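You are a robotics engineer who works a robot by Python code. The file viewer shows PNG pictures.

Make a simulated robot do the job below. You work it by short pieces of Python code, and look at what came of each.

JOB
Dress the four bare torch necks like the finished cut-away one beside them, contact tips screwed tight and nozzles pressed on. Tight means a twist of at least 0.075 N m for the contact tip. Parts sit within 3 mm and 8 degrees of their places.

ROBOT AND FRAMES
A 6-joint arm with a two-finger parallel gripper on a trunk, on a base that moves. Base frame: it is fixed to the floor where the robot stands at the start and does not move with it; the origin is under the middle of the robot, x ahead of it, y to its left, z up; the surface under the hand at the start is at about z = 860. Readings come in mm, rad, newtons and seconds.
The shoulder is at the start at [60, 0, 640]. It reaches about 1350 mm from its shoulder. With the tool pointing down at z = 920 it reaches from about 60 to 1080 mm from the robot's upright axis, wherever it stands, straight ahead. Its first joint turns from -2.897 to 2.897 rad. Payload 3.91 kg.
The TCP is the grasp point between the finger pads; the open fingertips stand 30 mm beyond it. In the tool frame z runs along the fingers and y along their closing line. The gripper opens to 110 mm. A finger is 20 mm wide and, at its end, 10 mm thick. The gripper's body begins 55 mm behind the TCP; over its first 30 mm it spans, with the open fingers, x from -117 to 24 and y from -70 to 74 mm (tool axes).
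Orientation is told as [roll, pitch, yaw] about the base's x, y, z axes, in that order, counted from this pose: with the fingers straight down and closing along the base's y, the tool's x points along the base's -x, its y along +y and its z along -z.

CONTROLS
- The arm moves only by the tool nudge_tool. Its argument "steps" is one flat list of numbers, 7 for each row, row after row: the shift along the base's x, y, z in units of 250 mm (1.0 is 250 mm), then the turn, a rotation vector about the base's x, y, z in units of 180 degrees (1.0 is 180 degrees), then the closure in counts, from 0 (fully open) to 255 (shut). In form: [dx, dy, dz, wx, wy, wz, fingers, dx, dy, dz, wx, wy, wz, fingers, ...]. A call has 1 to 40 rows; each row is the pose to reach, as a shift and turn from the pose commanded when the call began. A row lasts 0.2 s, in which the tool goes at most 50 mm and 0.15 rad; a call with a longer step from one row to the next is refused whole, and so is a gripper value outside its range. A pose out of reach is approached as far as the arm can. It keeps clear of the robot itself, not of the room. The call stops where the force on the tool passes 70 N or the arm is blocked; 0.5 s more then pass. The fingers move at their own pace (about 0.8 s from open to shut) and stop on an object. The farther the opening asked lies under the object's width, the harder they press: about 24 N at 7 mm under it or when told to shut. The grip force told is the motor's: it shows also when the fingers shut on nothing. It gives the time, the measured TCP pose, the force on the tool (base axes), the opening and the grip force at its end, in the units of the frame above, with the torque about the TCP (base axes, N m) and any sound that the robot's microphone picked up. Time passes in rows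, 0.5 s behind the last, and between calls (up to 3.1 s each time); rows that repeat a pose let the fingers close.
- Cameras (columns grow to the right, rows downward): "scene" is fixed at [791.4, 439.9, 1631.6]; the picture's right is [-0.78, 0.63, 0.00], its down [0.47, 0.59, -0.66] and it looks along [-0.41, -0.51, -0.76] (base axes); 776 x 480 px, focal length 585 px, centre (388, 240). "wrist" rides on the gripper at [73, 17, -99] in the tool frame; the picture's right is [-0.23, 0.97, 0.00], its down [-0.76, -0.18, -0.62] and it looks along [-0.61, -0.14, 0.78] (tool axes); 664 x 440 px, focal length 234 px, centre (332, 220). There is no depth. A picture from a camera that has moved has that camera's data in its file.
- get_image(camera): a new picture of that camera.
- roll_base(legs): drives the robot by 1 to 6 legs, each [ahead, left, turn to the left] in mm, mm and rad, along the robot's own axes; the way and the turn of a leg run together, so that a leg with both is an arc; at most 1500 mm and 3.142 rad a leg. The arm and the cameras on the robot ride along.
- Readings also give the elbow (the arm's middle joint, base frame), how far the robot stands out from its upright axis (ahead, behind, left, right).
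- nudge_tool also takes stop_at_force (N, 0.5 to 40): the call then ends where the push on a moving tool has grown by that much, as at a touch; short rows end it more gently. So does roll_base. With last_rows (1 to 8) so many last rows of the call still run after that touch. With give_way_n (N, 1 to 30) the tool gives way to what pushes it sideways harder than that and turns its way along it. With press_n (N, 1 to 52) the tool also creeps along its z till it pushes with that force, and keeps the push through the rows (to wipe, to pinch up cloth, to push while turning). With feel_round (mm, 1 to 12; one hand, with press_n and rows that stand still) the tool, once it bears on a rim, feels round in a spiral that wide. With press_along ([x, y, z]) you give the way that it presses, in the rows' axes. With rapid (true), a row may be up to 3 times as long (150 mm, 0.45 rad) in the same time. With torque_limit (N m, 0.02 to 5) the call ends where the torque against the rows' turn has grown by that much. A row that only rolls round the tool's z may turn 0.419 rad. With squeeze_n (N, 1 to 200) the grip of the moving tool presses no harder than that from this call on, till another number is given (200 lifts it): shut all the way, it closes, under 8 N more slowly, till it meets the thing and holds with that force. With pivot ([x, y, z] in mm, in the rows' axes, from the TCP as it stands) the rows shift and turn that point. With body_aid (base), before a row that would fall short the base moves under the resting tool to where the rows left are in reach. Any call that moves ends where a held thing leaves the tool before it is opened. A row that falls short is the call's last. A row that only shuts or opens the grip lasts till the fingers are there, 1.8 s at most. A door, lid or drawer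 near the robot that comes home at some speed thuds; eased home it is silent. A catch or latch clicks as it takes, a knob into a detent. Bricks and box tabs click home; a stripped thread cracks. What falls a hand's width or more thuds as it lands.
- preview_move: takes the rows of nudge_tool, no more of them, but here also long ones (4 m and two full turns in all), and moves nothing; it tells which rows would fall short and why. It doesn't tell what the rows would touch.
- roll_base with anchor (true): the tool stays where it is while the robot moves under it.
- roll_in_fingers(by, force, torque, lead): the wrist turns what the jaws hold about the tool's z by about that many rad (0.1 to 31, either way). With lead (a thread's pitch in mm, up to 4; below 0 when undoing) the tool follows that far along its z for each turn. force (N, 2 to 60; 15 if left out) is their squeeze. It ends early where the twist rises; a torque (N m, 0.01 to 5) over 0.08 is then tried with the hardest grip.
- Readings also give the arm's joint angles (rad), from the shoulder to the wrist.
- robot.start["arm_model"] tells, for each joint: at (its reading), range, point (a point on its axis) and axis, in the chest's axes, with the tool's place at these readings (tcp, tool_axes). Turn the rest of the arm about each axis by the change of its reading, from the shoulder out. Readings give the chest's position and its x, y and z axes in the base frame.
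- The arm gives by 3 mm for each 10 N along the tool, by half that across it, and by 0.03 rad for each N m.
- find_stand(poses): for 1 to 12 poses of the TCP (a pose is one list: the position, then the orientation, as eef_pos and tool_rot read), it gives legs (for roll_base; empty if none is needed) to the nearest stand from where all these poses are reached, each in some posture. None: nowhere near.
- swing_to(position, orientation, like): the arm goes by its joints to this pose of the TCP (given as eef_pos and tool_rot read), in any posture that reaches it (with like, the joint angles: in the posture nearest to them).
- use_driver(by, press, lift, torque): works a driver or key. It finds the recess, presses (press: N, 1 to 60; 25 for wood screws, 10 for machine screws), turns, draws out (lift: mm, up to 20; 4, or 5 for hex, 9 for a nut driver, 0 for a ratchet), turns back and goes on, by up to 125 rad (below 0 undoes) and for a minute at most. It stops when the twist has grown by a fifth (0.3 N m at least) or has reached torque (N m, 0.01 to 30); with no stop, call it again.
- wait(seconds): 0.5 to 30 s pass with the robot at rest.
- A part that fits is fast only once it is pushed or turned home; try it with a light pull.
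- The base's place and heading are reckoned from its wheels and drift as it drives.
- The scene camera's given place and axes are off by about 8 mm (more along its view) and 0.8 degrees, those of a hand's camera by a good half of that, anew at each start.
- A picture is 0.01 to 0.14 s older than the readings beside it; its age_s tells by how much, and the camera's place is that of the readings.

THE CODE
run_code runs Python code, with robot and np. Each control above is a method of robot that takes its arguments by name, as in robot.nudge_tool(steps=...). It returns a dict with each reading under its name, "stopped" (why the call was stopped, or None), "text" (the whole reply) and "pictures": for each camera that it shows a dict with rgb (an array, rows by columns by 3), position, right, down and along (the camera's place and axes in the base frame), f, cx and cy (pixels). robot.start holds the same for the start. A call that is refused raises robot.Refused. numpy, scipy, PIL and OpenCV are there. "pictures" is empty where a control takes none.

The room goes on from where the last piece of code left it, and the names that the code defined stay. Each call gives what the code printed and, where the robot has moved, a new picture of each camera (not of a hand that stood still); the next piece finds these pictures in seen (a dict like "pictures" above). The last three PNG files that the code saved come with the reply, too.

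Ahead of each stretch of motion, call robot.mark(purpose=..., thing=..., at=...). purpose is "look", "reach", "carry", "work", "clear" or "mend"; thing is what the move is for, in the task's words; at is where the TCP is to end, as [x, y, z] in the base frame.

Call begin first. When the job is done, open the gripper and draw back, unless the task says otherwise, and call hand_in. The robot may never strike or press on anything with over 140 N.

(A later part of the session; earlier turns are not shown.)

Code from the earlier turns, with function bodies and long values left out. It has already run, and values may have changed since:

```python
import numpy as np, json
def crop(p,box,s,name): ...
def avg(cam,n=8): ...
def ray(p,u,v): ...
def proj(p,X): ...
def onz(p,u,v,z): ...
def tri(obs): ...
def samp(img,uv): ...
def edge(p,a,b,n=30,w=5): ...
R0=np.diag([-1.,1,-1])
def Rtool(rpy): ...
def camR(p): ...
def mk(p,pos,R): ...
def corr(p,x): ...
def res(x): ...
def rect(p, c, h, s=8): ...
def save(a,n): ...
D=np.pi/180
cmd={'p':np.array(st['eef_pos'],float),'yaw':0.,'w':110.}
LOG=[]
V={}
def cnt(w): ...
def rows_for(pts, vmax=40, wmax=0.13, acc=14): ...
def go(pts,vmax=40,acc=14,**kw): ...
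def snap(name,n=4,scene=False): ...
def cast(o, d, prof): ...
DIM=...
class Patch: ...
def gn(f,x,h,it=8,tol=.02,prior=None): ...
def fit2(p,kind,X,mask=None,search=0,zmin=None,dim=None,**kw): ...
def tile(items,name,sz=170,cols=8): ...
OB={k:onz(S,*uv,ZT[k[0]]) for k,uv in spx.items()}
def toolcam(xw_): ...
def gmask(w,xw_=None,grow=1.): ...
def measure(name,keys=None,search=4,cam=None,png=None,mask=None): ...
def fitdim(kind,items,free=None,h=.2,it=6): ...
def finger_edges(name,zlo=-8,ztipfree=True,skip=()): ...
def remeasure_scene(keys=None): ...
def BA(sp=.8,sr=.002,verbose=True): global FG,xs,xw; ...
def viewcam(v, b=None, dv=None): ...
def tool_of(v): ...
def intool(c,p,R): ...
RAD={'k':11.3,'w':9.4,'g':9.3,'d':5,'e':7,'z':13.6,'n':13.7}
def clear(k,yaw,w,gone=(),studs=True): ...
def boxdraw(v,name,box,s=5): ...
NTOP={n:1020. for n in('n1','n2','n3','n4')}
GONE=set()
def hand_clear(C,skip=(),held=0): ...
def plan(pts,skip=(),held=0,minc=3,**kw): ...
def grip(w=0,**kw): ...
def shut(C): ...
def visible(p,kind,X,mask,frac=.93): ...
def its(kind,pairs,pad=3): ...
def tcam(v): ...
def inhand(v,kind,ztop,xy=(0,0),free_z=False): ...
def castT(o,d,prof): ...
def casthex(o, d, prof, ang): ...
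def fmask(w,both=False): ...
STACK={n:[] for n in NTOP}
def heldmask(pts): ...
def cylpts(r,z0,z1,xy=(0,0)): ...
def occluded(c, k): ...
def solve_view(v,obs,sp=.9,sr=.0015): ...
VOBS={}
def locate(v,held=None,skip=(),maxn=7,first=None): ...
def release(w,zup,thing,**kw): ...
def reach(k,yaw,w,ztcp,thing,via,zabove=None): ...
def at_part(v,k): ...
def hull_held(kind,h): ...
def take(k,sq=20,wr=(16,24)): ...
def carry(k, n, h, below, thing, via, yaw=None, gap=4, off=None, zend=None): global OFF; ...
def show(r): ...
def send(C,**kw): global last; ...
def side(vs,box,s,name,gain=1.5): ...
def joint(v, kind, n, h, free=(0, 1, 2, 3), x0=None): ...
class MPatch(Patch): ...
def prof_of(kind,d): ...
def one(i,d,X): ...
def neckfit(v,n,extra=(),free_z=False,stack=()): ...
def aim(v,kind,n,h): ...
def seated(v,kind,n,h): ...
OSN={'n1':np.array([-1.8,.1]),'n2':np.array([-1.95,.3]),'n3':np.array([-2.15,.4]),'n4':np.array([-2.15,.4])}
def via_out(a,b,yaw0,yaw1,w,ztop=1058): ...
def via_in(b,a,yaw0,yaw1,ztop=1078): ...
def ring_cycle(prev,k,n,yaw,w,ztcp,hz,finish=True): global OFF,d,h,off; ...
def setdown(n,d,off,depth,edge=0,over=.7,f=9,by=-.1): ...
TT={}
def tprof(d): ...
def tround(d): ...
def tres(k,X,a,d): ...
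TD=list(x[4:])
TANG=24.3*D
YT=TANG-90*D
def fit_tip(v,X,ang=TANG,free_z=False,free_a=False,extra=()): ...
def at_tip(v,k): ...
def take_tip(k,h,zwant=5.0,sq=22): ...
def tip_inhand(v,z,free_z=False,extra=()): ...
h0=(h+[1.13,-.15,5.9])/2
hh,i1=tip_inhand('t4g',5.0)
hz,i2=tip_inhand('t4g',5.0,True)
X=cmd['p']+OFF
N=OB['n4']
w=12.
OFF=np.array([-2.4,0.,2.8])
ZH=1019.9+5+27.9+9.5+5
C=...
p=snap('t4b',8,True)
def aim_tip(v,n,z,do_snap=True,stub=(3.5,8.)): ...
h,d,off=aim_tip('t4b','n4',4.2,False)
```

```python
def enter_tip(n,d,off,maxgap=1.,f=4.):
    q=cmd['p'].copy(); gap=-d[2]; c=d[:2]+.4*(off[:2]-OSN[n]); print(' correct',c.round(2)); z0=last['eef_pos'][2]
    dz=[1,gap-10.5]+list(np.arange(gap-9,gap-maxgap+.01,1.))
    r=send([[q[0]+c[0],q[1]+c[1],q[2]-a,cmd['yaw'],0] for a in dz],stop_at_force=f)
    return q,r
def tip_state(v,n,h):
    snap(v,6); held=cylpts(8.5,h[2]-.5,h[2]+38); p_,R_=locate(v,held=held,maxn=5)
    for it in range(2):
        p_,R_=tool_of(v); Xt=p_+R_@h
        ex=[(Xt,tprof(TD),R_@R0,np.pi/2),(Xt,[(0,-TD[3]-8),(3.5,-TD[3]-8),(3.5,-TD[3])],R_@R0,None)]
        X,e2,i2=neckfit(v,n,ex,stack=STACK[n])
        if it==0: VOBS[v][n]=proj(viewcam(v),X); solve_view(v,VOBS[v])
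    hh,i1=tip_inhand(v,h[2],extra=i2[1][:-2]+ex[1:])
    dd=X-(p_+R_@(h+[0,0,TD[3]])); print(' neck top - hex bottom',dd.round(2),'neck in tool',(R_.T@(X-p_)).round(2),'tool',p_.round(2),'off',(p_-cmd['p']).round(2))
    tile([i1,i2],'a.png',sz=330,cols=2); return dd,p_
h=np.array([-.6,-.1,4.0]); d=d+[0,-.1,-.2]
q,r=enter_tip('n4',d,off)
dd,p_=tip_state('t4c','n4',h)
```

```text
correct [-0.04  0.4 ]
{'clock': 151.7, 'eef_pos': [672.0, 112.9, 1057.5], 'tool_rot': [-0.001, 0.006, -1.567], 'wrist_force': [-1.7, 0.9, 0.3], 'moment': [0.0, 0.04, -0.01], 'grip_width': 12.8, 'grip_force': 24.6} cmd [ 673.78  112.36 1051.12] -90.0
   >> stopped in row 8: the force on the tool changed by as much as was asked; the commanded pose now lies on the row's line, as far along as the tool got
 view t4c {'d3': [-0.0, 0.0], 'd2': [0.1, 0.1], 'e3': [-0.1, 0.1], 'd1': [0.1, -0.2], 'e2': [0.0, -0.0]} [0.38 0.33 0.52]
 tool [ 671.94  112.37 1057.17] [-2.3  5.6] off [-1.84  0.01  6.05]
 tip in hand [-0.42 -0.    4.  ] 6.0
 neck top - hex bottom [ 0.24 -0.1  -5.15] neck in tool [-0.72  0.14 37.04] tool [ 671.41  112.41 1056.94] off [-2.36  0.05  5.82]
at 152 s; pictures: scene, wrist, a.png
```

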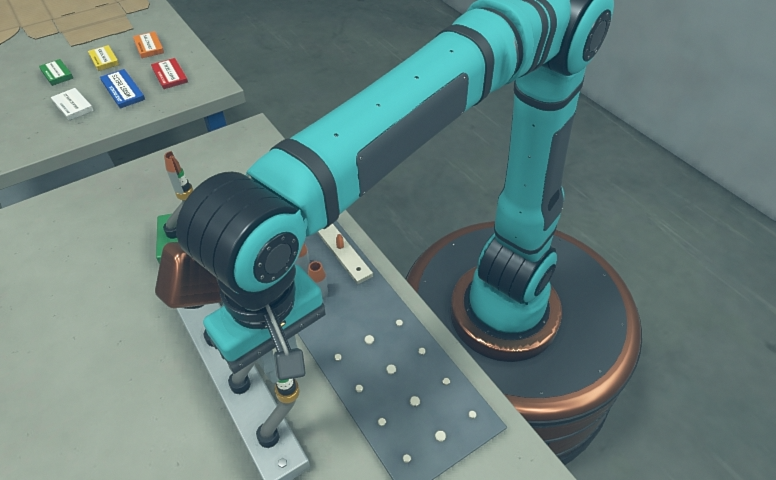

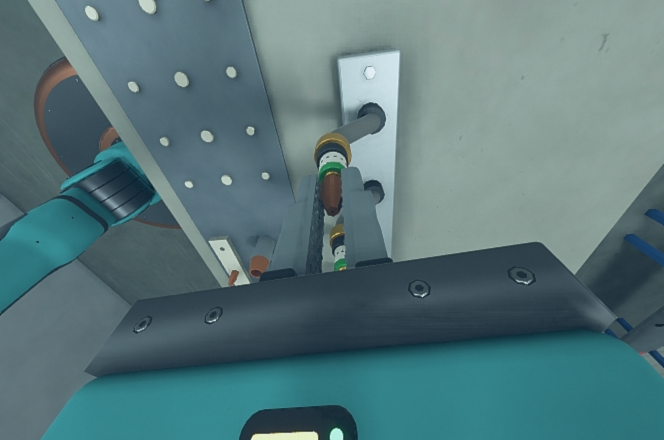

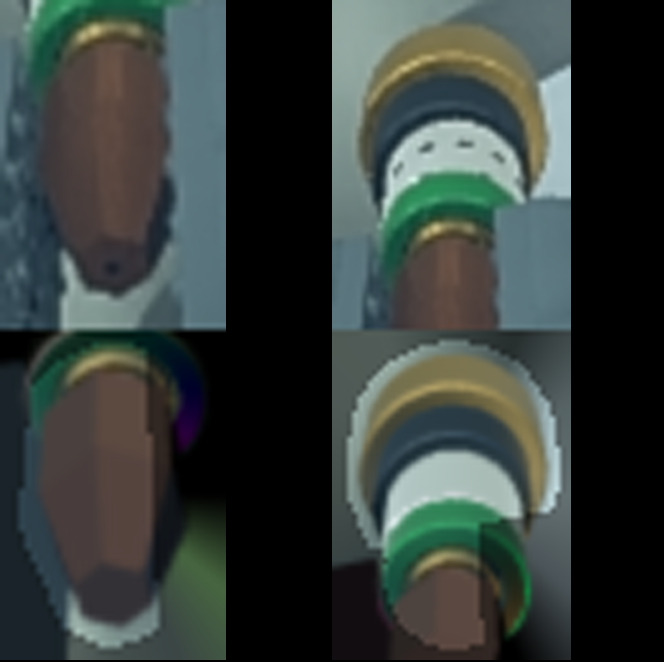

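```python
print(last['text'])
cmd['p'][2]=1056.94-2.0
robot.mark(purpose='work',thing='screw the contact tip into the fourth torch neck',at=[671.4,112.,1052.])
q=cmd['p'].copy()
r=send([[*q,-90*D-a*D,0] for a in(0,0,10,25,40,53,60,60,60)],press_n=5,torque_limit=.15)
print(r['text'])
```

```text
clock: 151.7
eef_pos: [672.0, 112.9, 1057.5]
tool_rot: [-0.001, 0.006, -1.567]
wrist_force: [-1.7, 0.9, 0.3]
moment: [0.0, 0.04, -0.01]
grip_width: 12.8
grip_force: 24.6
joint angles: [-0.182, 0.042, 0.0, 1.552, 0.005, 1.546, 1.747]
elbow: [132.0, 13.7, 1229.6]
joints allow a turn about the tool's z of: [1.222, -4.712]
robot x, y, heading: [2.2, 4.0, -0.003]
stands out: [752.0, 305.0, 305.0, 305.0]
chest position: [61.8, 0.1, 639.2]
chest axes: [[1.0, 0.0001, -0.003], [-0.0001, 1.0, -0.0005], [0.003, 0.0005, 1.0]]
stopped in row 8: the force on the tool changed by as much as was asked; the commanded pose now lies on the row's line, as far along as the tool got
{'clock': 153.7, 'eef_pos': [671.9, 113.0, 1057.3], 'tool_rot': [0.0, 0.003, -2.617], 'wrist_force': [-2.3, 3.4, 4.1], 'moment': [0.02, 0.04, 0.03], 'grip_width': 12.8, 'grip_force': 23.9} cmd [ 673.78  112.36 1054.94] -150.0
   >> mean force: [-3.14, 1.65, 4.5]
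clock: 153.7
eef_pos: [671.9, 113.0, 1057.3]
tool_rot: [0.0, 0.003, -2.617]
wrist_force: [-2.3, 3.4, 4.1]
mean force: [-3.14, 1.65, 4.5]
moment: [0.02, 0.04, 0.03]
grip_width: 12.8
grip_force: 23.9
joint angles: [-0.182, 0.04, 0.0, 1.552, 0.002, 1.545, 2.798]
elbow: [128.7, 14.9, 1231.1]
joints allow a turn about the tool's z of: [0.175, -5.76]
robot x, y, heading: [2.2, 4.0, -0.003]
stands out: [769.0, 305.0, 305.0, 305.0]
chest position: [61.6, 0.1, 639.2]
chest axes: [[1.0, 0.0, -0.0027], [0.0, 1.0, -0.0005], [0.0027, 0.0005, 1.0]]
at 154 s; pictures: scene, wrist
```

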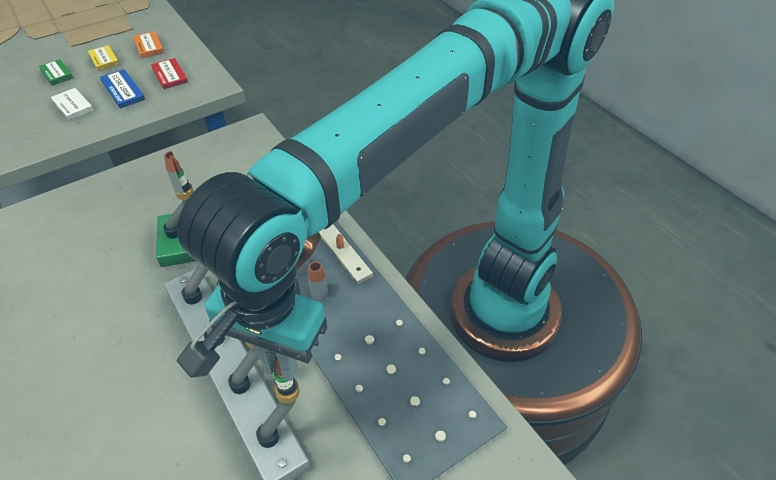

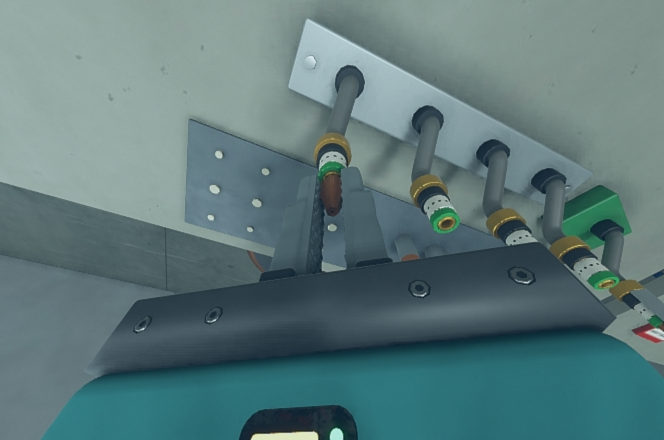

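```python
def neck_obs(v,skip=(),maxn=2):
    out={}; m=gmask(V[v]['r']['grip_width'])
    for n in sorted(NTOP,key=lambda n:np.linalg.norm(OB[n]-V[v]['position'])):
        if n in skip or len(out)>=maxn or n in DONE: continue
        if visible(viewcam(v),'n',OB[n],m,.97):
            X,e,i=neckfit(v,n,extra=[(OB[n]+[0,0,TD[3]+TIPS[n][0]],tprof(TD),None,TIPS[n][1])] if n in TIPS else [],stack=STACK[n]); out[n]=proj(viewcam(v),X)
    return out
DONE=set(); TIPS={}
def tip_state(v,n,h,do_snap=True):
    if do_snap: snap(v,6,True)
    held=cylpts(8.5,h[2]-.5,h[2]+38); p_,R_=locate(v,held=held,maxn=4,first=neck_obs(v,skip=(n,)))
    for it in range(2):
        p_,R_=tool_of(v); Xt=p_+R_@h
        ex=[(Xt,tprof(TD),R_@R0,np.pi/2),(Xt,[(0,-TD[3]-8),(3.5,-TD[3]-8),(3.5,-TD[3])],R_@R0,None)]
        X,e2,i2=neckfit(v,n,ex,stack=STACK[n])
        if it==0: VOBS[v][n]=proj(viewcam(v),X); print(solve_view(v,VOBS[v]))
    hh,i1=tip_inhand(v,h[2],extra=i2[1][:-2]+ex[1:])
    dd=X-(p_+R_@(h+[0,0,TD[3]])); print(' neck top - hex bottom',dd.round(2),'neck in tool',(R_.T@(X-p_)).round(2),'tool',p_.round(2),'off',(p_-cmd['p']).round(2))
    tile([i1,i2],'a.png',sz=330,cols=2); return dd,p_
dd,p_=tip_state('t4d','n4',h)
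crop(V['t4d']['scene'],(255,335,315,415),12,'b.png'); side(['t4c','t4d'],(305,130,360,225),10,'c.png',1.4)
```

```text
view t4d {'n3': [-0.0, 0.0], 'd3': [0.0, -0.1], 'd4': [0.1, -0.0], 'e3': [0.2, 0.0], 'e4': [-0.2, -0.2]} [0.25 0.35 0.29]
 tool [ 671.99  112.3  1056.87] [1.1 3.4] off [-1.79 -0.06  1.93]
({'n3': [-0.0, 0.0], 'd3': [0.0, -0.1], 'd4': [0.1, -0.0], 'e3': [0.2, 0.0], 'e4': [-0.2, -0.2], 'n4': [-0.0, 0.0]}, array([0.16, 0.16, 0.23]))
 tip in hand [-0.45 -0.02  4.  ] 6.0
 neck top - hex bottom [ 0.11 -0.2  -5.13] neck in tool [-0.63  0.12 37.02] tool [ 671.94  112.33 1056.92] off [-1.84 -0.04  1.98]
at 154 s; pictures: a.png, b.png, c.png
```

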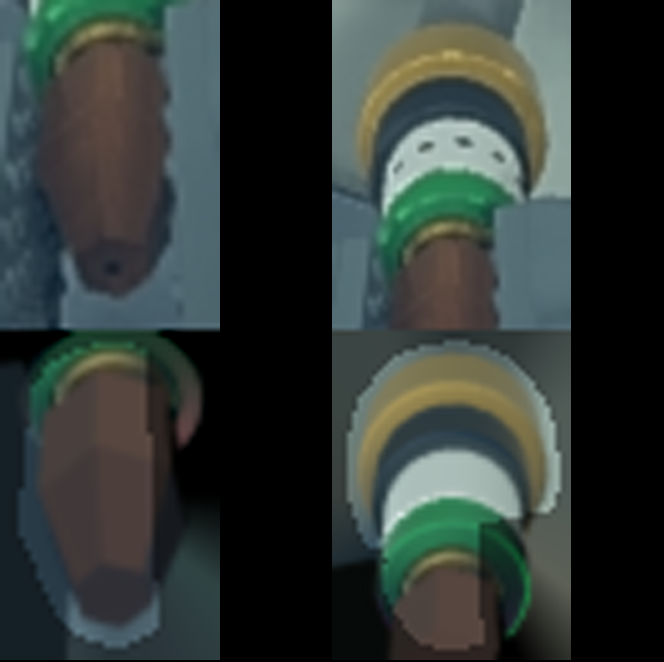

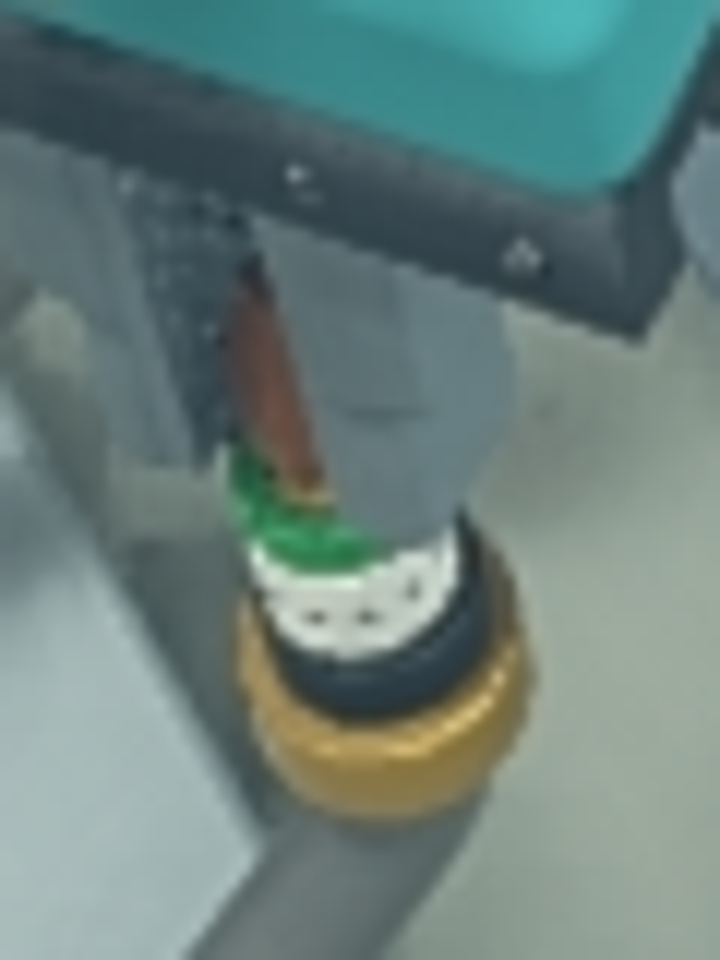

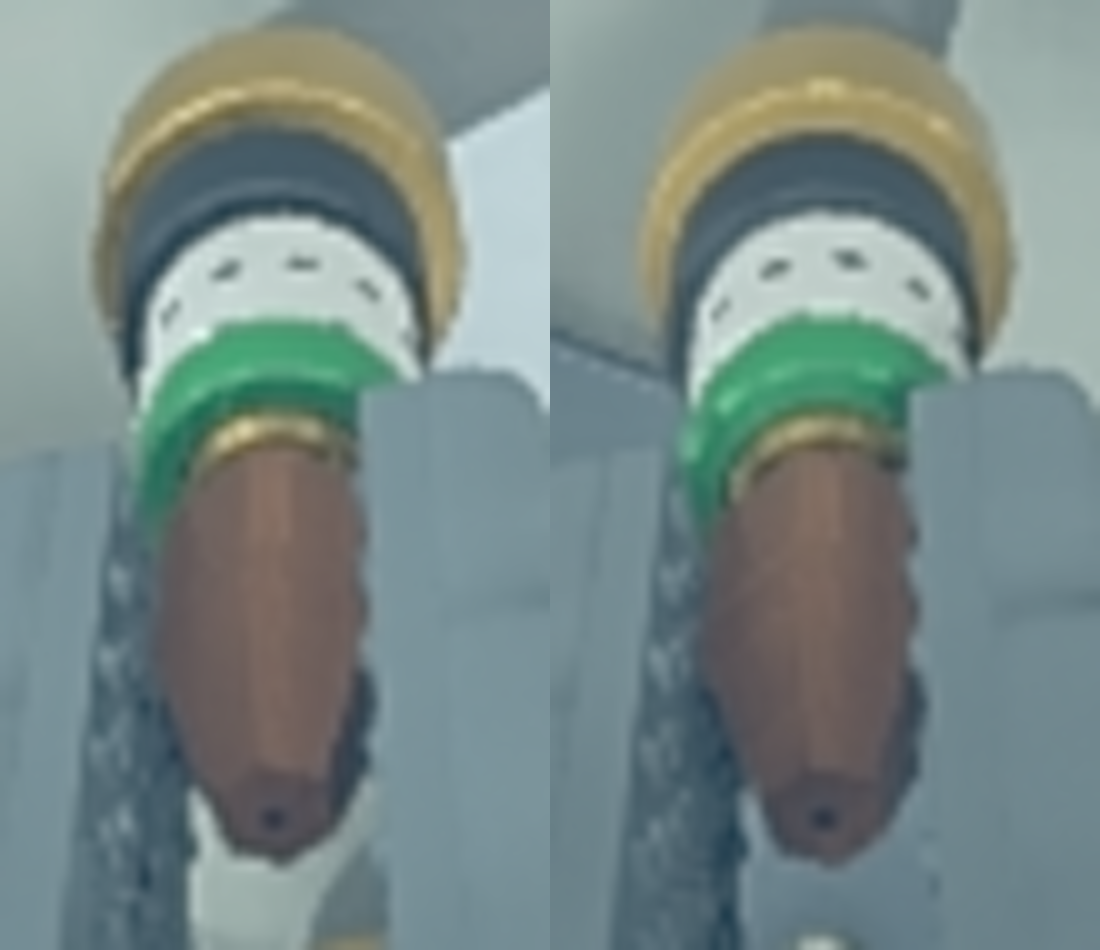

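```python
cmd['p'][2]=1052.6
q=cmd['p']+[-.95,-.1,1.8]; y0=cmd['yaw']
C=[[*cmd['p'],y0,21]]+[[*q,y0+a*D,21] for a in(0,14,36,60,84,106,120)]
r=send(C)
snap('t4e',6)
def roll(by,**kw):
    global last
    r=robot.roll_in_fingers(by=by,**kw); last=r; LOG.append((cmd['p'].copy(),cmd['yaw'],{k:v for k,v in r.items() if k!='pictures'})); print(r['text']); print({k:v for k,v in r.items() if k not in('text','pictures') and k not in robot.start}); return r
r=roll(4*np.pi,force=12,torque=.11,lead=1.0)
snap('t4f',6,True); side(['t4e','t4f'],(295,130,370,225),9,'c.png',1.4)
```

```text
{'clock': 157.0, 'eef_pos': [671.8, 112.0, 1055.4], 'tool_rot': [-0.004, 0.001, -0.526], 'wrist_force': [-0.2, -0.3, 0.5], 'moment': [-0.01, 0.02, -0.02], 'grip_width': 21.3, 'grip_force': 0.0} cmd [ 672.83  112.26 1054.4 ] -30.0
clock: 200.3
eef_pos: [672.7, 113.2, 1054.7]
tool_rot: [0.001, 0.012, -0.524]
wrist_force: [-0.2, -0.2, 0.0]
mean force: [-0.48, 0.39, -0.51]
moment: [-0.03, 0.0, -0.02]
grip_width: 22.3
grip_force: 0.1
joint angles: [-0.18, 0.044, 0.0, 1.553, 0.007, 1.552, 0.703]
elbow: [129.0, 12.0, 1227.0]
robot x, y, heading: [2.2, 4.0, -0.003]
stands out: [805.0, 305.0, 305.0, 305.0]
chest position: [62.0, -0.0, 639.2]
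chest axes: [[1.0, 0.0, -0.0032], [0.0, 1.0, -0.0004], [0.0032, 0.0004, 1.0]]
fingers rolled: 12.566
strokes: 6
{'mean force': [-0.48, 0.39, -0.51], 'fingers rolled': 12.566, 'strokes': 6}
at 200 s; pictures: scene, wrist, c.png
```

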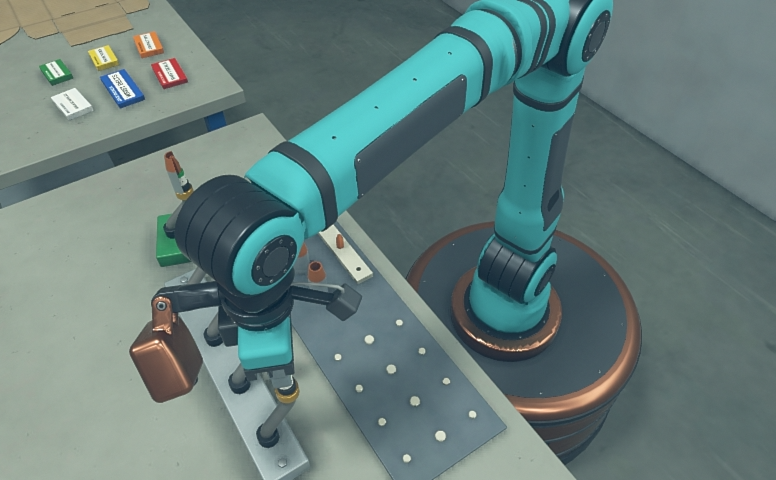

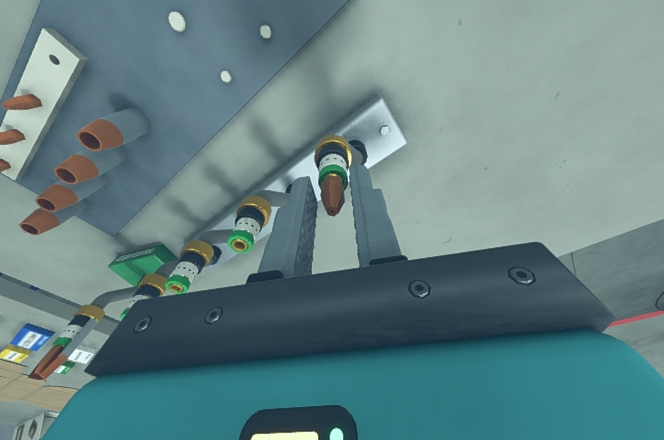

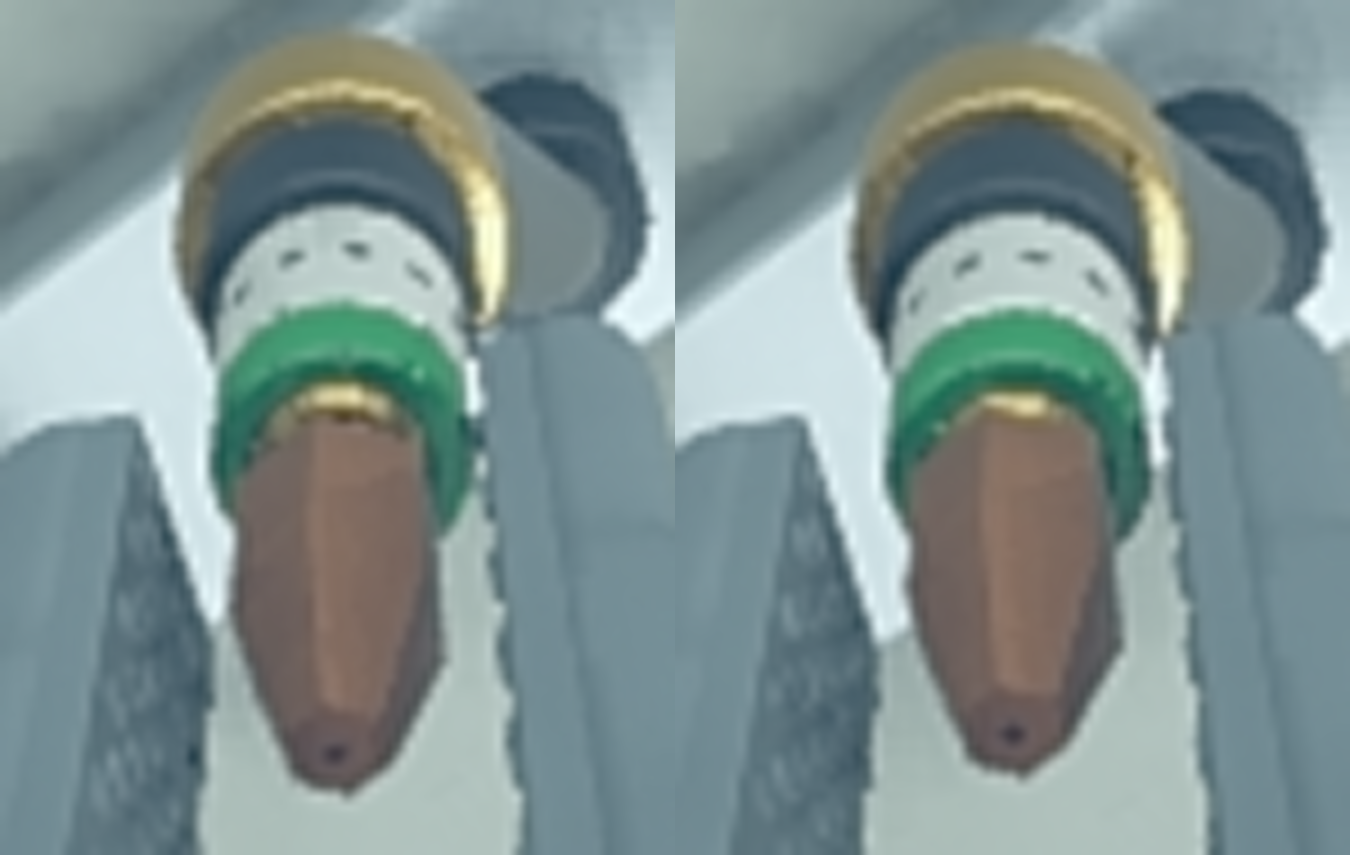

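```python
def tip_gap(v,n,gap0,ang0=None,png=None):
    p_,R_=locate(v,held=cylpts(15,0,75),maxn=5,first=neck_obs(v,skip=(n,),maxn=1)); w=V[v]['r']['grip_width']
    pr=prof_of('n',DIM['n'])
    def ob(y):
        N=np.r_[y[:2],OB[n][2]]
        return [(N,pr,None,None)]+[(N+[0,0,dz],prof_of(k,DIM[k])[:-1],None,None) for k,dz in STACK[n]]+[(N+[0,0,TD[3]+y[2]],tprof(TD),None,y[3]/5),(N+[0,0,y[2]],[(3.5,-8),(3.5,0)],None,None)]
    for it in range(2):
        pa=MPatch(viewcam(v),OB[n],pr[:3]+[(9.5,0),(7.2,gap0+15),(3.5,gap0+TD[3])],pad=3,mask=fmask(w)).fingers(w)
        if ang0 is None:
            aa=np.arange(0,60,7.5)*D; ang0=aa[np.argmin([np.sum(pa.res(ob([*OB[n][:2],gap0,a*5]),None)**2) for a in aa])]
        y,e=gn(lambda y:pa.res(ob(y),None),[*OB[n][:2],gap0,ang0*5],[.2,.2,.3,.3]); gap0=y[2]; ang0=y[3]/5
        if it==0: VOBS[v][n]=proj(viewcam(v),np.r_[y[:2],OB[n][2]]); solve_view(v,VOBS[v])
    p_,R_=tool_of(v); N=np.r_[y[:2],OB[n][2]]
    print(v,'gap',round(gap0,2),'flats at',round(ang0/D%60,1),'rel. jaws',round((ang0-np.arctan2(R_[1,1],R_[0,1]))/D%60,1),'neck in tool',(R_.T@(N-p_)).round(2),'tool',p_.round(2),'axis tilt',(R_[:2,2]*1e3).round(1),round(e,1))
    return gap0,ang0,N-p_,(pa,ob(y),None)
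a=tip_gap('t4e','n4',5); b=tip_gap('t4f','n4',3); tile([a[3],b[3]],'a.png',sz=400,cols=2)
```

```text
view t4e {'n3': [0.0, 0.0], 'd2': [-0.3, 0.2], 'd1': [0.1, 0.0], 'e1': [0.0, -0.1], 'z4': [-0.0, -0.1]} [0.22 0.3  0.27]
 tool [ 670.75  112.75 1056.04] [-3.4  1.4] off [-2.08  0.49  1.64]
t4e gap 4.71 flats at 0.6 rel. jaws 0.6 neck in tool [-1.24 -0.04 36.03] tool [ 670.57  112.71 1055.93] axis tilt [-2.4 -2.3] 8.7
 view t4f {'n3': [0.0, 0.0], 'd2': [-0.2, 0.2], 'd1': [0.2, 0.0], 'e1': [-0.0, -0.2], 'z4': [-0.0, -0.1]} [0.22 0.29 0.27]
 tool [ 671.06  112.28 1054.44] [-1.3 12. ] off [-1.77  0.02  0.04]
t4f gap 1.99 flats at 2.5 rel. jaws 2.5 neck in tool [-1.08  0.07 34.47] tool [ 670.95  112.27 1054.38] axis tilt [-10.7   4.8] 8.6
at 200 s; pictures: a.png
```

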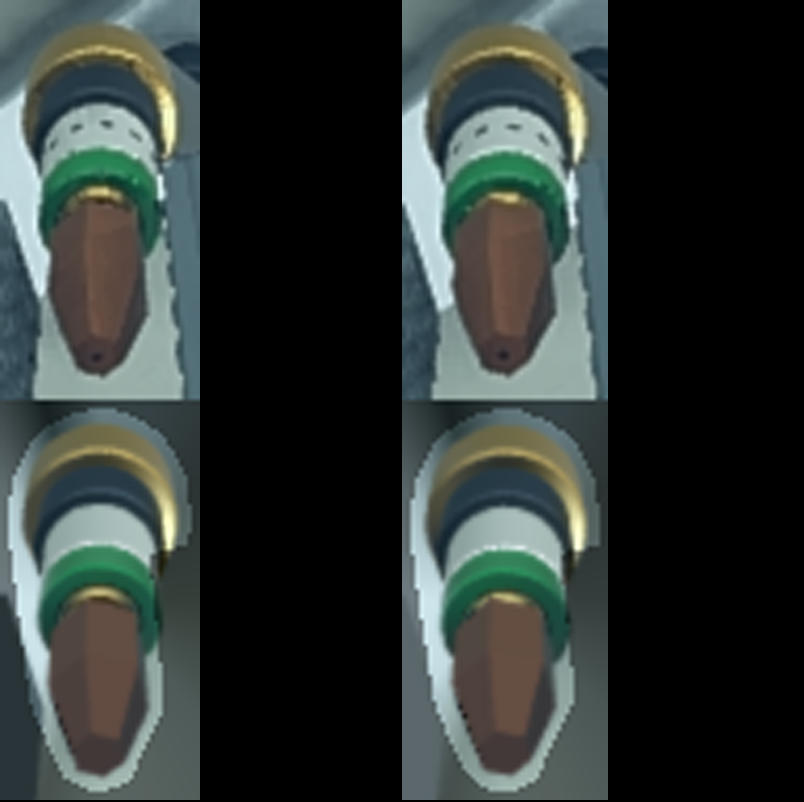

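```python
r=roll(6*np.pi,force=12,torque=.11,lead=1.25)
snap('t4h',6,True)
b=tip_gap('t4h','n4',0.3); tile([b[3]],'a.png',sz=400,cols=1)
```

```text
clock: 258.4
eef_pos: [672.4, 112.7, 1049.7]
tool_rot: [0.007, -0.006, 1.904]
wrist_force: [0.1, -0.4, 0.1]
mean force: [-0.26, 0.43, -0.03]
moment: [0.02, -0.03, -0.02]
grip_width: 22.4
grip_force: 0.0
joint angles: [-0.182, 0.042, 0.0, 1.56, 0.005, 1.541, -1.724]
elbow: [127.7, 14.0, 1228.9]
robot x, y, heading: [2.2, 4.0, -0.003]
stands out: [734.0, 305.0, 305.0, 305.0]
chest position: [61.9, 0.1, 639.2]
chest axes: [[1.0, 0.0, -0.0032], [0.0, 1.0, -0.0004], [0.0032, 0.0004, 1.0]]
fingers rolled: 12.147
strokes: 8
stopped: the twist at the wrist rose to the torque asked for
{'mean force': [-0.26, 0.43, -0.03], 'fingers rolled': 12.147, 'strokes': 8}
 view t4h {'d1': [-0.1, 0.1], 'd2': [0.1, -0.1], 'e1': [0.0, -0.0], 'd3': [-0.0, 0.0], 'e2': [0.0, -0.1]} [0.35 0.35 0.5 ]
 tool [ 671.81  110.68 1050.6 ] [ 5.3 -5.6] off [-1.02 -1.58 -3.8 ]
t4h gap -0.08 flats at 58.1 rel. jaws 39.0 neck in tool [-0.77 -0.38 30.88] tool [ 671.54  110.94 1050.78] axis tilt [-5.5  2.6] 7.2
at 258 s; pictures: scene, wrist, a.png
```

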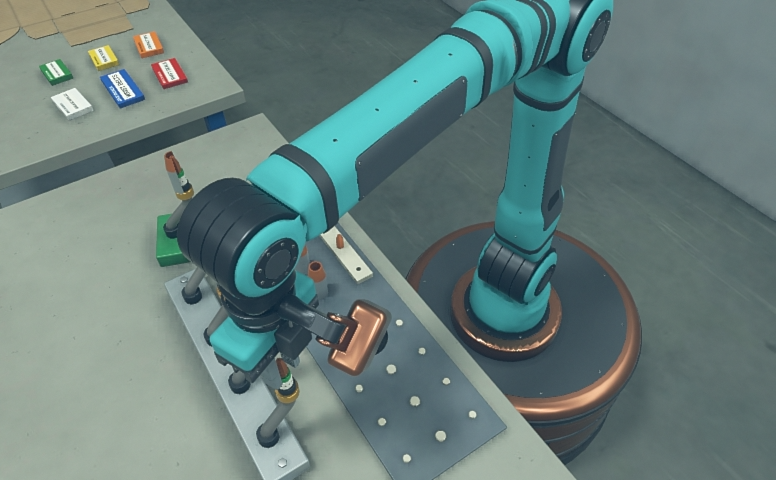

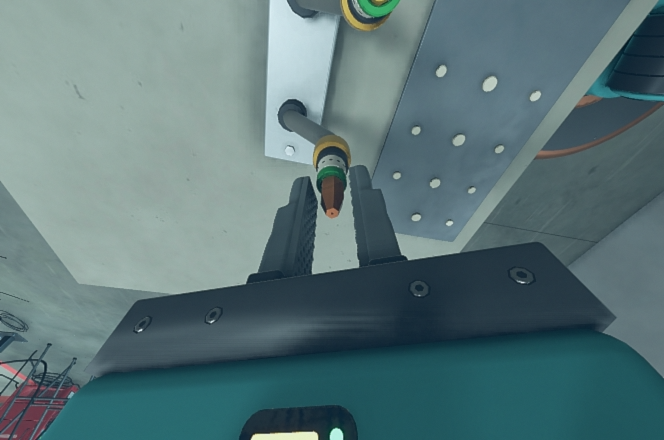

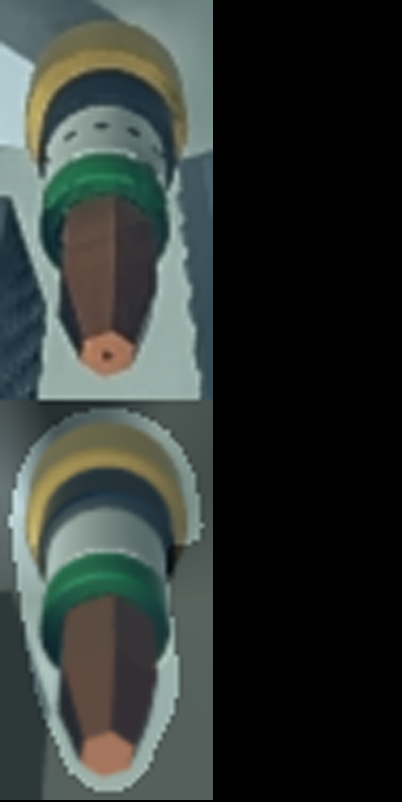

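```python
p_,R_=tool_of('t4h'); yw=np.arctan2(R_[1,1],R_[0,1])-np.pi/2; yw=(yw+np.pi)%(2*np.pi)-np.pi; print(yw,last['tool_rot'])
cmd['yaw']=(yw+last['tool_rot'][2])/2; cmd['p'][2]=p_[2]-2.4; cmd['w']=22.4
gap,ang,dn,_=b
yf=cmd['yaw']-((cmd['yaw']+np.pi/2-ang)%(np.pi/3)); print(yf/D)
q=cmd['p']+[dn[0]*.5,dn[1]*.5,1.5]
robot.mark(purpose='work',thing='check that the contact tip on the fourth torch neck is tight',at=[671.4,112.,1052.])
r=send([[*q,(cmd['yaw']+yf)/2,22.4],[*q,yf,22.4],[*q,yf,0]],squeeze_n=16)
m0=r['moment']
snap('t4i',6)
r=send([[*q,yf-a,0] for a in np.arange(1,16)*.012],torque_limit=.1)
print(r['text'])
M=[r['moment'][2]]+[robot.wait(seconds=.5)['moment'][2] for i in range(3)]; print(M,np.mean(M))
snap('t4j',6); side(['t4i','t4j'],(300,130,365,230),9,'a.png',1.4)
```

```text
1.9050245806879165 [0.007, -0.006, 1.904]
88.1075824153708
{'clock': 260.3, 'eef_pos': [673.1, 112.6, 1052.9], 'tool_rot': [0.005, -0.008, 1.541], 'wrist_force': [-3.0, 1.5, -0.1], 'moment': [-0.02, -0.09, -0.03], 'grip_width': 13.1, 'grip_force': 16.0} cmd [ 672.8   112.73 1049.88] 88.1
{'clock': 264.9, 'eef_pos': [670.5, 112.5, 1051.6], 'tool_rot': [0.006, -0.008, 1.361], 'wrist_force': [-2.3, 0.0, 0.2], 'moment': [0.04, -0.05, 0.03], 'grip_width': 12.9, 'grip_force': 14.9} cmd [ 672.8   112.73 1049.88] 77.8
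clock: 264.9
eef_pos: [670.5, 112.5, 1051.6]
tool_rot: [0.006, -0.008, 1.361]
wrist_force: [-2.3, 0.0, 0.2]
moment: [0.04, -0.05, 0.03]
grip_width: 12.9
grip_force: 14.9
joint angles: [-0.178, 0.04, 0.0, 1.56, 0.01, 1.539, -1.182]
elbow: [127.6, 11.1, 1232.0]
joints allow a turn about the tool's z of: [4.189, -1.745]
robot x, y, heading: [2.2, 4.0, -0.003]
stands out: [732.0, 305.0, 305.0, 305.0]
chest position: [61.9, 0.1, 639.2]
chest axes: [[1.0, 0.0001, -0.0031], [-0.0001, 1.0, -0.0004], [0.0031, 0.0004, 1.0]]
[0.03, 0.05, 0.03, 0.05] 0.04
at 266 s; pictures: scene, wrist, a.png
```

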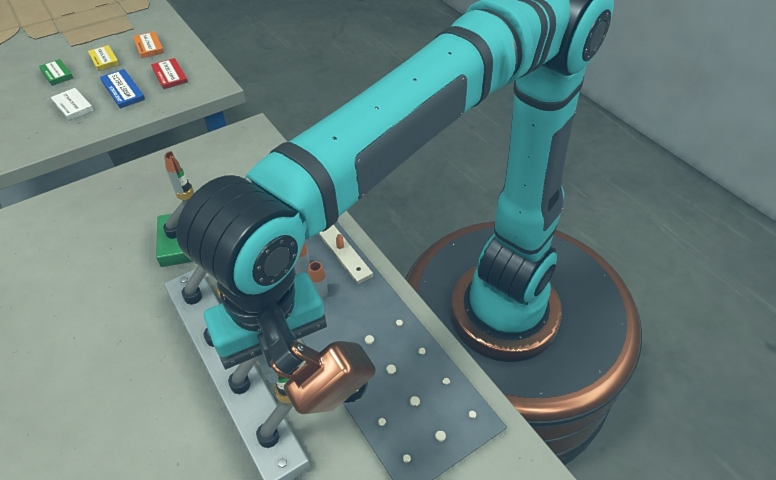

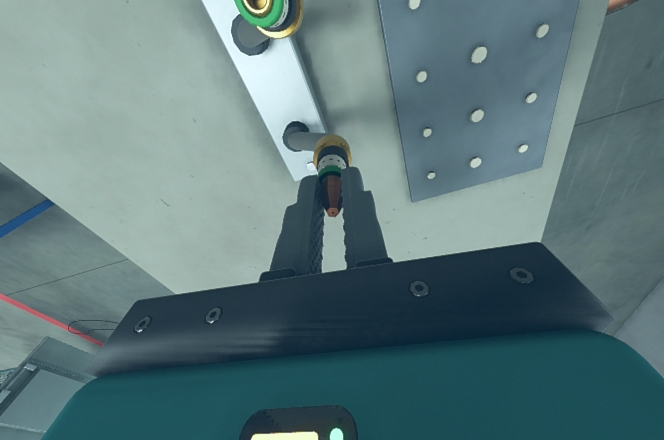

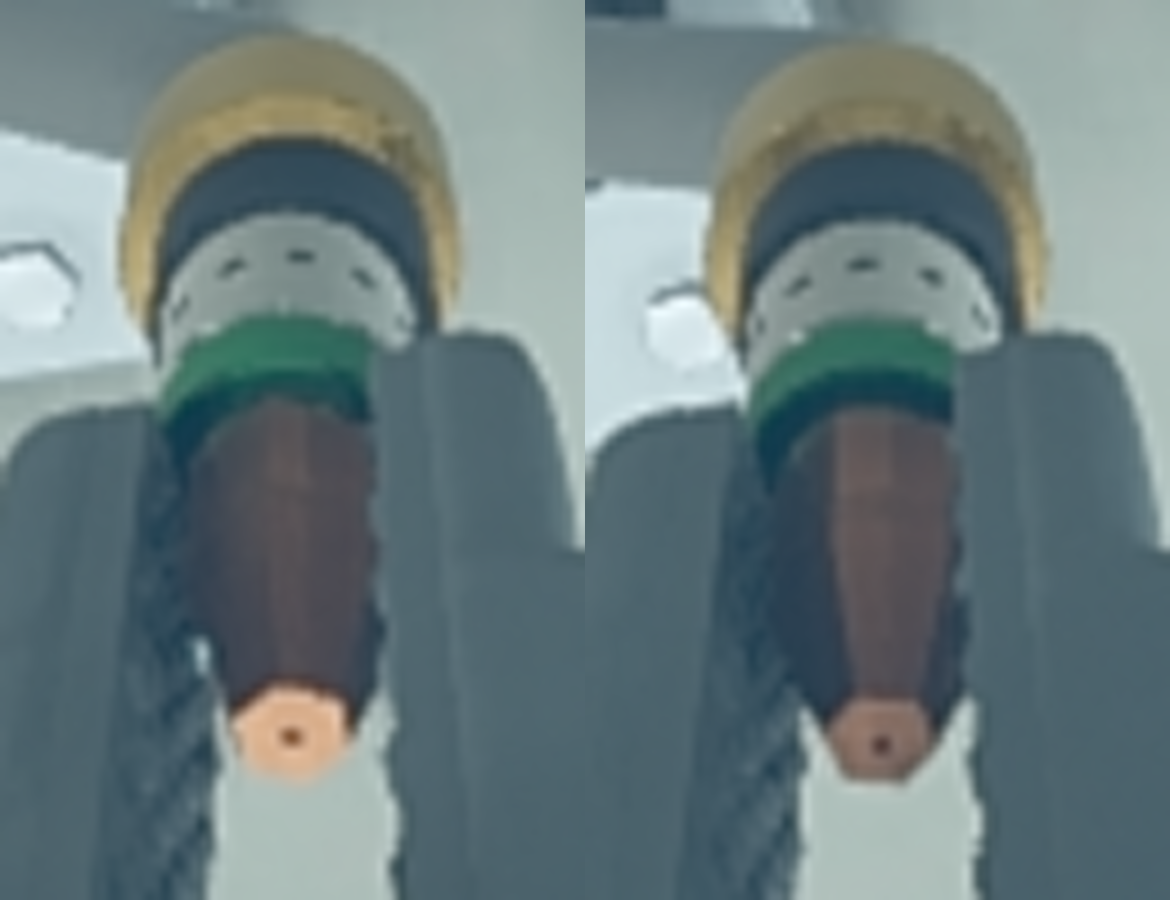

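```python
a=tip_gap('t4i','n4',0,58*D); b=tip_gap('t4j','n4',0,58*D); tile([a[3],b[3]],'a.png',sz=400,cols=2)
```

```text
view t4i {'d1': [-0.1, 0.1], 'd2': [0.1, -0.0], 'd3': [-0.2, -0.1], 'e2': [0.1, -0.0], 'e3': [0.1, -0.1]} [0.32 0.36 0.52]
 tool [ 671.57  111.18 1051.88] [ 3.3 -6.7] off [-1.23 -1.55  2.  ]
t4i gap -0.03 flats at 59.8 rel. jaws 1.4 neck in tool [-0.38 -0.1  31.99] tool [ 671.4   111.33 1051.89] axis tilt [-2.5  6.3] 7.2
 view t4j {'d2': [-0.0, -0.0], 'd3': [0.0, -0.1], 'e2': [0.2, -0.2], 'e3': [-0.0, 0.1], 'd6': [-0.1, 0.1]} [0.31 0.38 0.55]
 tool [ 671.09  110.57 1051.89] [ 3.7 -7.7] off [-1.71 -2.16  2.02]
t4j gap 0.22 flats at 59.2 rel. jaws 11.4 neck in tool [-0.93 -0.08 32.21] tool [ 671.16  110.66 1052.1 ] axis tilt [-1.9  7.8] 6.8
at 266 s; pictures: a.png
```

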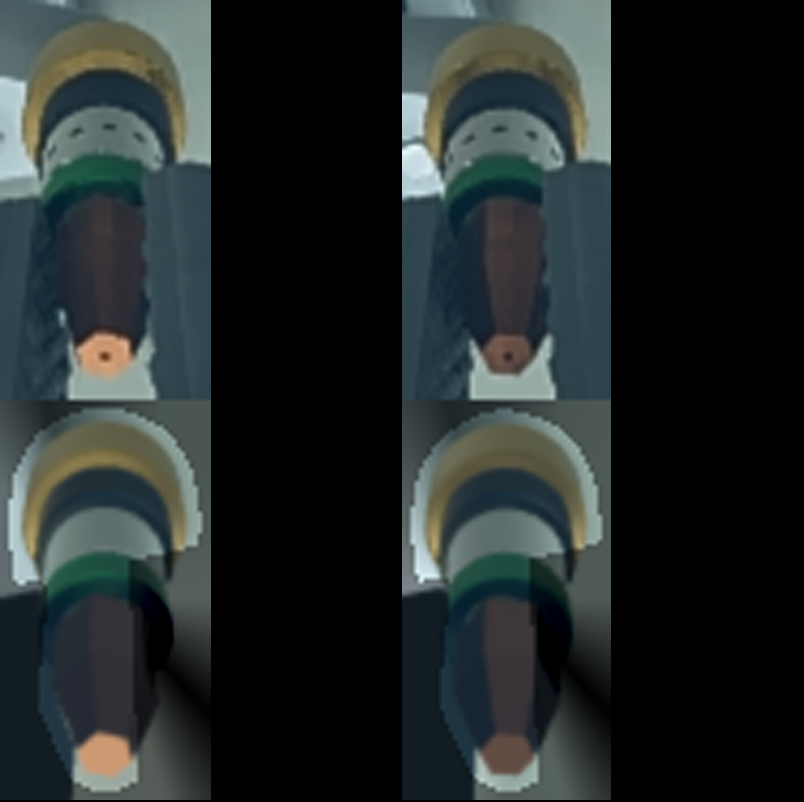

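```python
q=cmd['p'].copy(); y0=cmd['yaw']
r=send([[*q,y0,0]]*2+[[*q,y0-a,0] for a in np.arange(1,13)*.025],torque_limit=.07,squeeze_n=200)
M=[r['moment'][2]]+[robot.wait(seconds=.5)['moment'][2] for i in range(3)]; print(M,np.mean(M))
if r['stopped']: cmd['yaw']=r['tool_rot'][2]
snap('t4k',6); V['t4k']['r']['grip_width']=r['grip_width']
b=tip_gap('t4k','n4',0,59*D); tile([b[3]],'a.png',sz=400,cols=1)
```

```text
{'clock': 269.5, 'eef_pos': [673.0, 113.3, 1051.9], 'tool_rot': [0.0, -0.003, 1.062], 'wrist_force': [2.1, -0.4, 0.5], 'moment': [0.02, -0.08, 0.03], 'grip_width': 11.9, 'grip_force': 24.5} cmd [ 672.8   112.73 1049.88] 60.6
[0.03, -0.01, -0.03, -0.02] -0.007500000000000001
 view t4k {'d2': [0.3, 0.0], 'd3': [-0.1, -0.0], 'e3': [0.0, -0.2], 'd4': [-0.3, 0.1], 'd7': [0.0, 0.0]} [0.3  0.38 0.47]
 tool [ 671.32  111.3  1052.68] [-2.1 -0.5] off [-1.47 -1.43  2.81]
t4k gap 0.17 flats at 58.9 rel. jaws 28.1 neck in tool [-0.63 -0.09 32.56] tool [ 671.06  111.51 1052.46] axis tilt [ 2.7 -0.9] 6.6
at 271 s; pictures: scene, wrist, a.png
```

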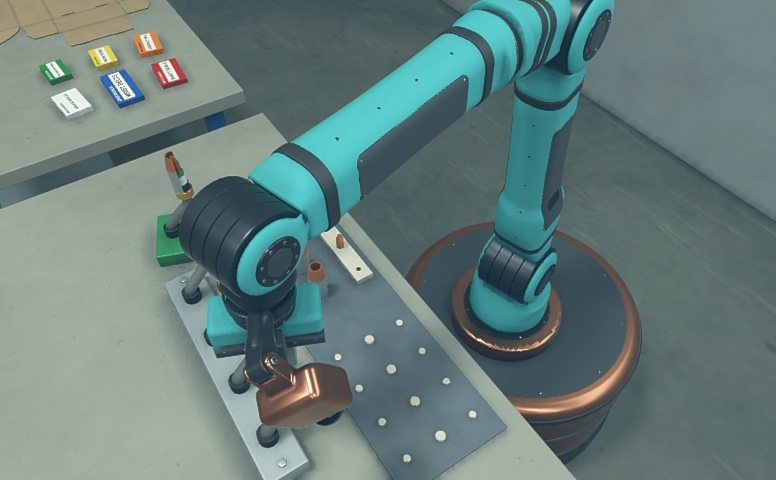

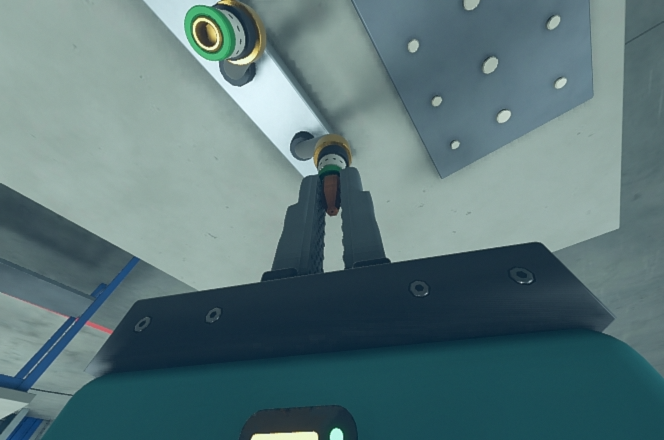

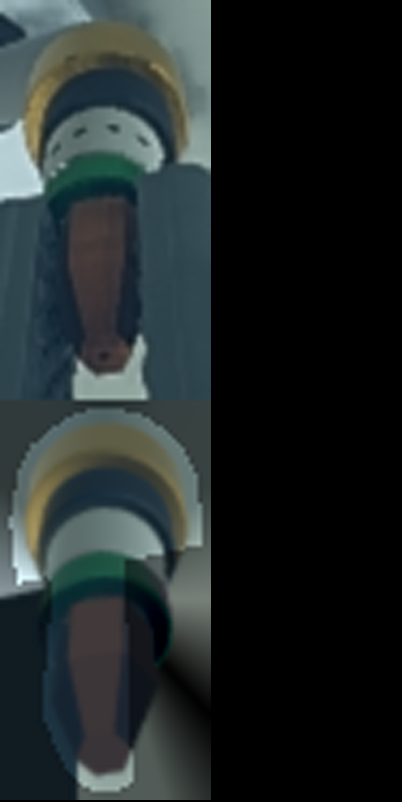

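```python
q=cmd['p'].copy(); y0=cmd['yaw']
r=send([[*q,y0-a,0] for a in np.cumsum([.06]+[.12]*8)],torque_limit=.11)
if r['stopped']: cmd['yaw']=r['tool_rot'][2]
snap('t4l',6)
b=tip_gap('t4l','n4',0,57*D); tile([b[3]],'a.png',sz=400,cols=1)
```

```text
{'clock': 272.0, 'eef_pos': [672.9, 113.2, 1051.9], 'tool_rot': [-0.001, -0.002, 1.001], 'wrist_force': [1.3, -1.8, 0.7], 'moment': [-0.01, -0.03, -0.08], 'grip_width': 11.8, 'grip_force': 23.7} cmd [ 672.8   112.73 1049.88] 2.2
   >> stopped in row 3: the torque grew by the amount asked; the commanded pose is now the measured one
 view t4l {'n3': [0.0, 0.0], 'd2': [0.2, -0.3], 'd3': [-0.2, -0.1], 'e3': [0.2, -0.4], 'd4': [-0.3, 0.3], 'e4': [-0.2, 0.3]} [0.22 0.26 0.44]
 tool [ 671.17  111.91 1052.34] [-3.9  2. ] off [-1.62 -0.82  2.46]
t4l gap 0.06 flats at 57.7 rel. jaws 30.4 neck in tool [-0.54 -0.13 32.17] tool [ 671.17  111.77 1052.07] axis tilt [ 2.3 -2.5] 6.7
at 272 s; pictures: scene, wrist, a.png
```

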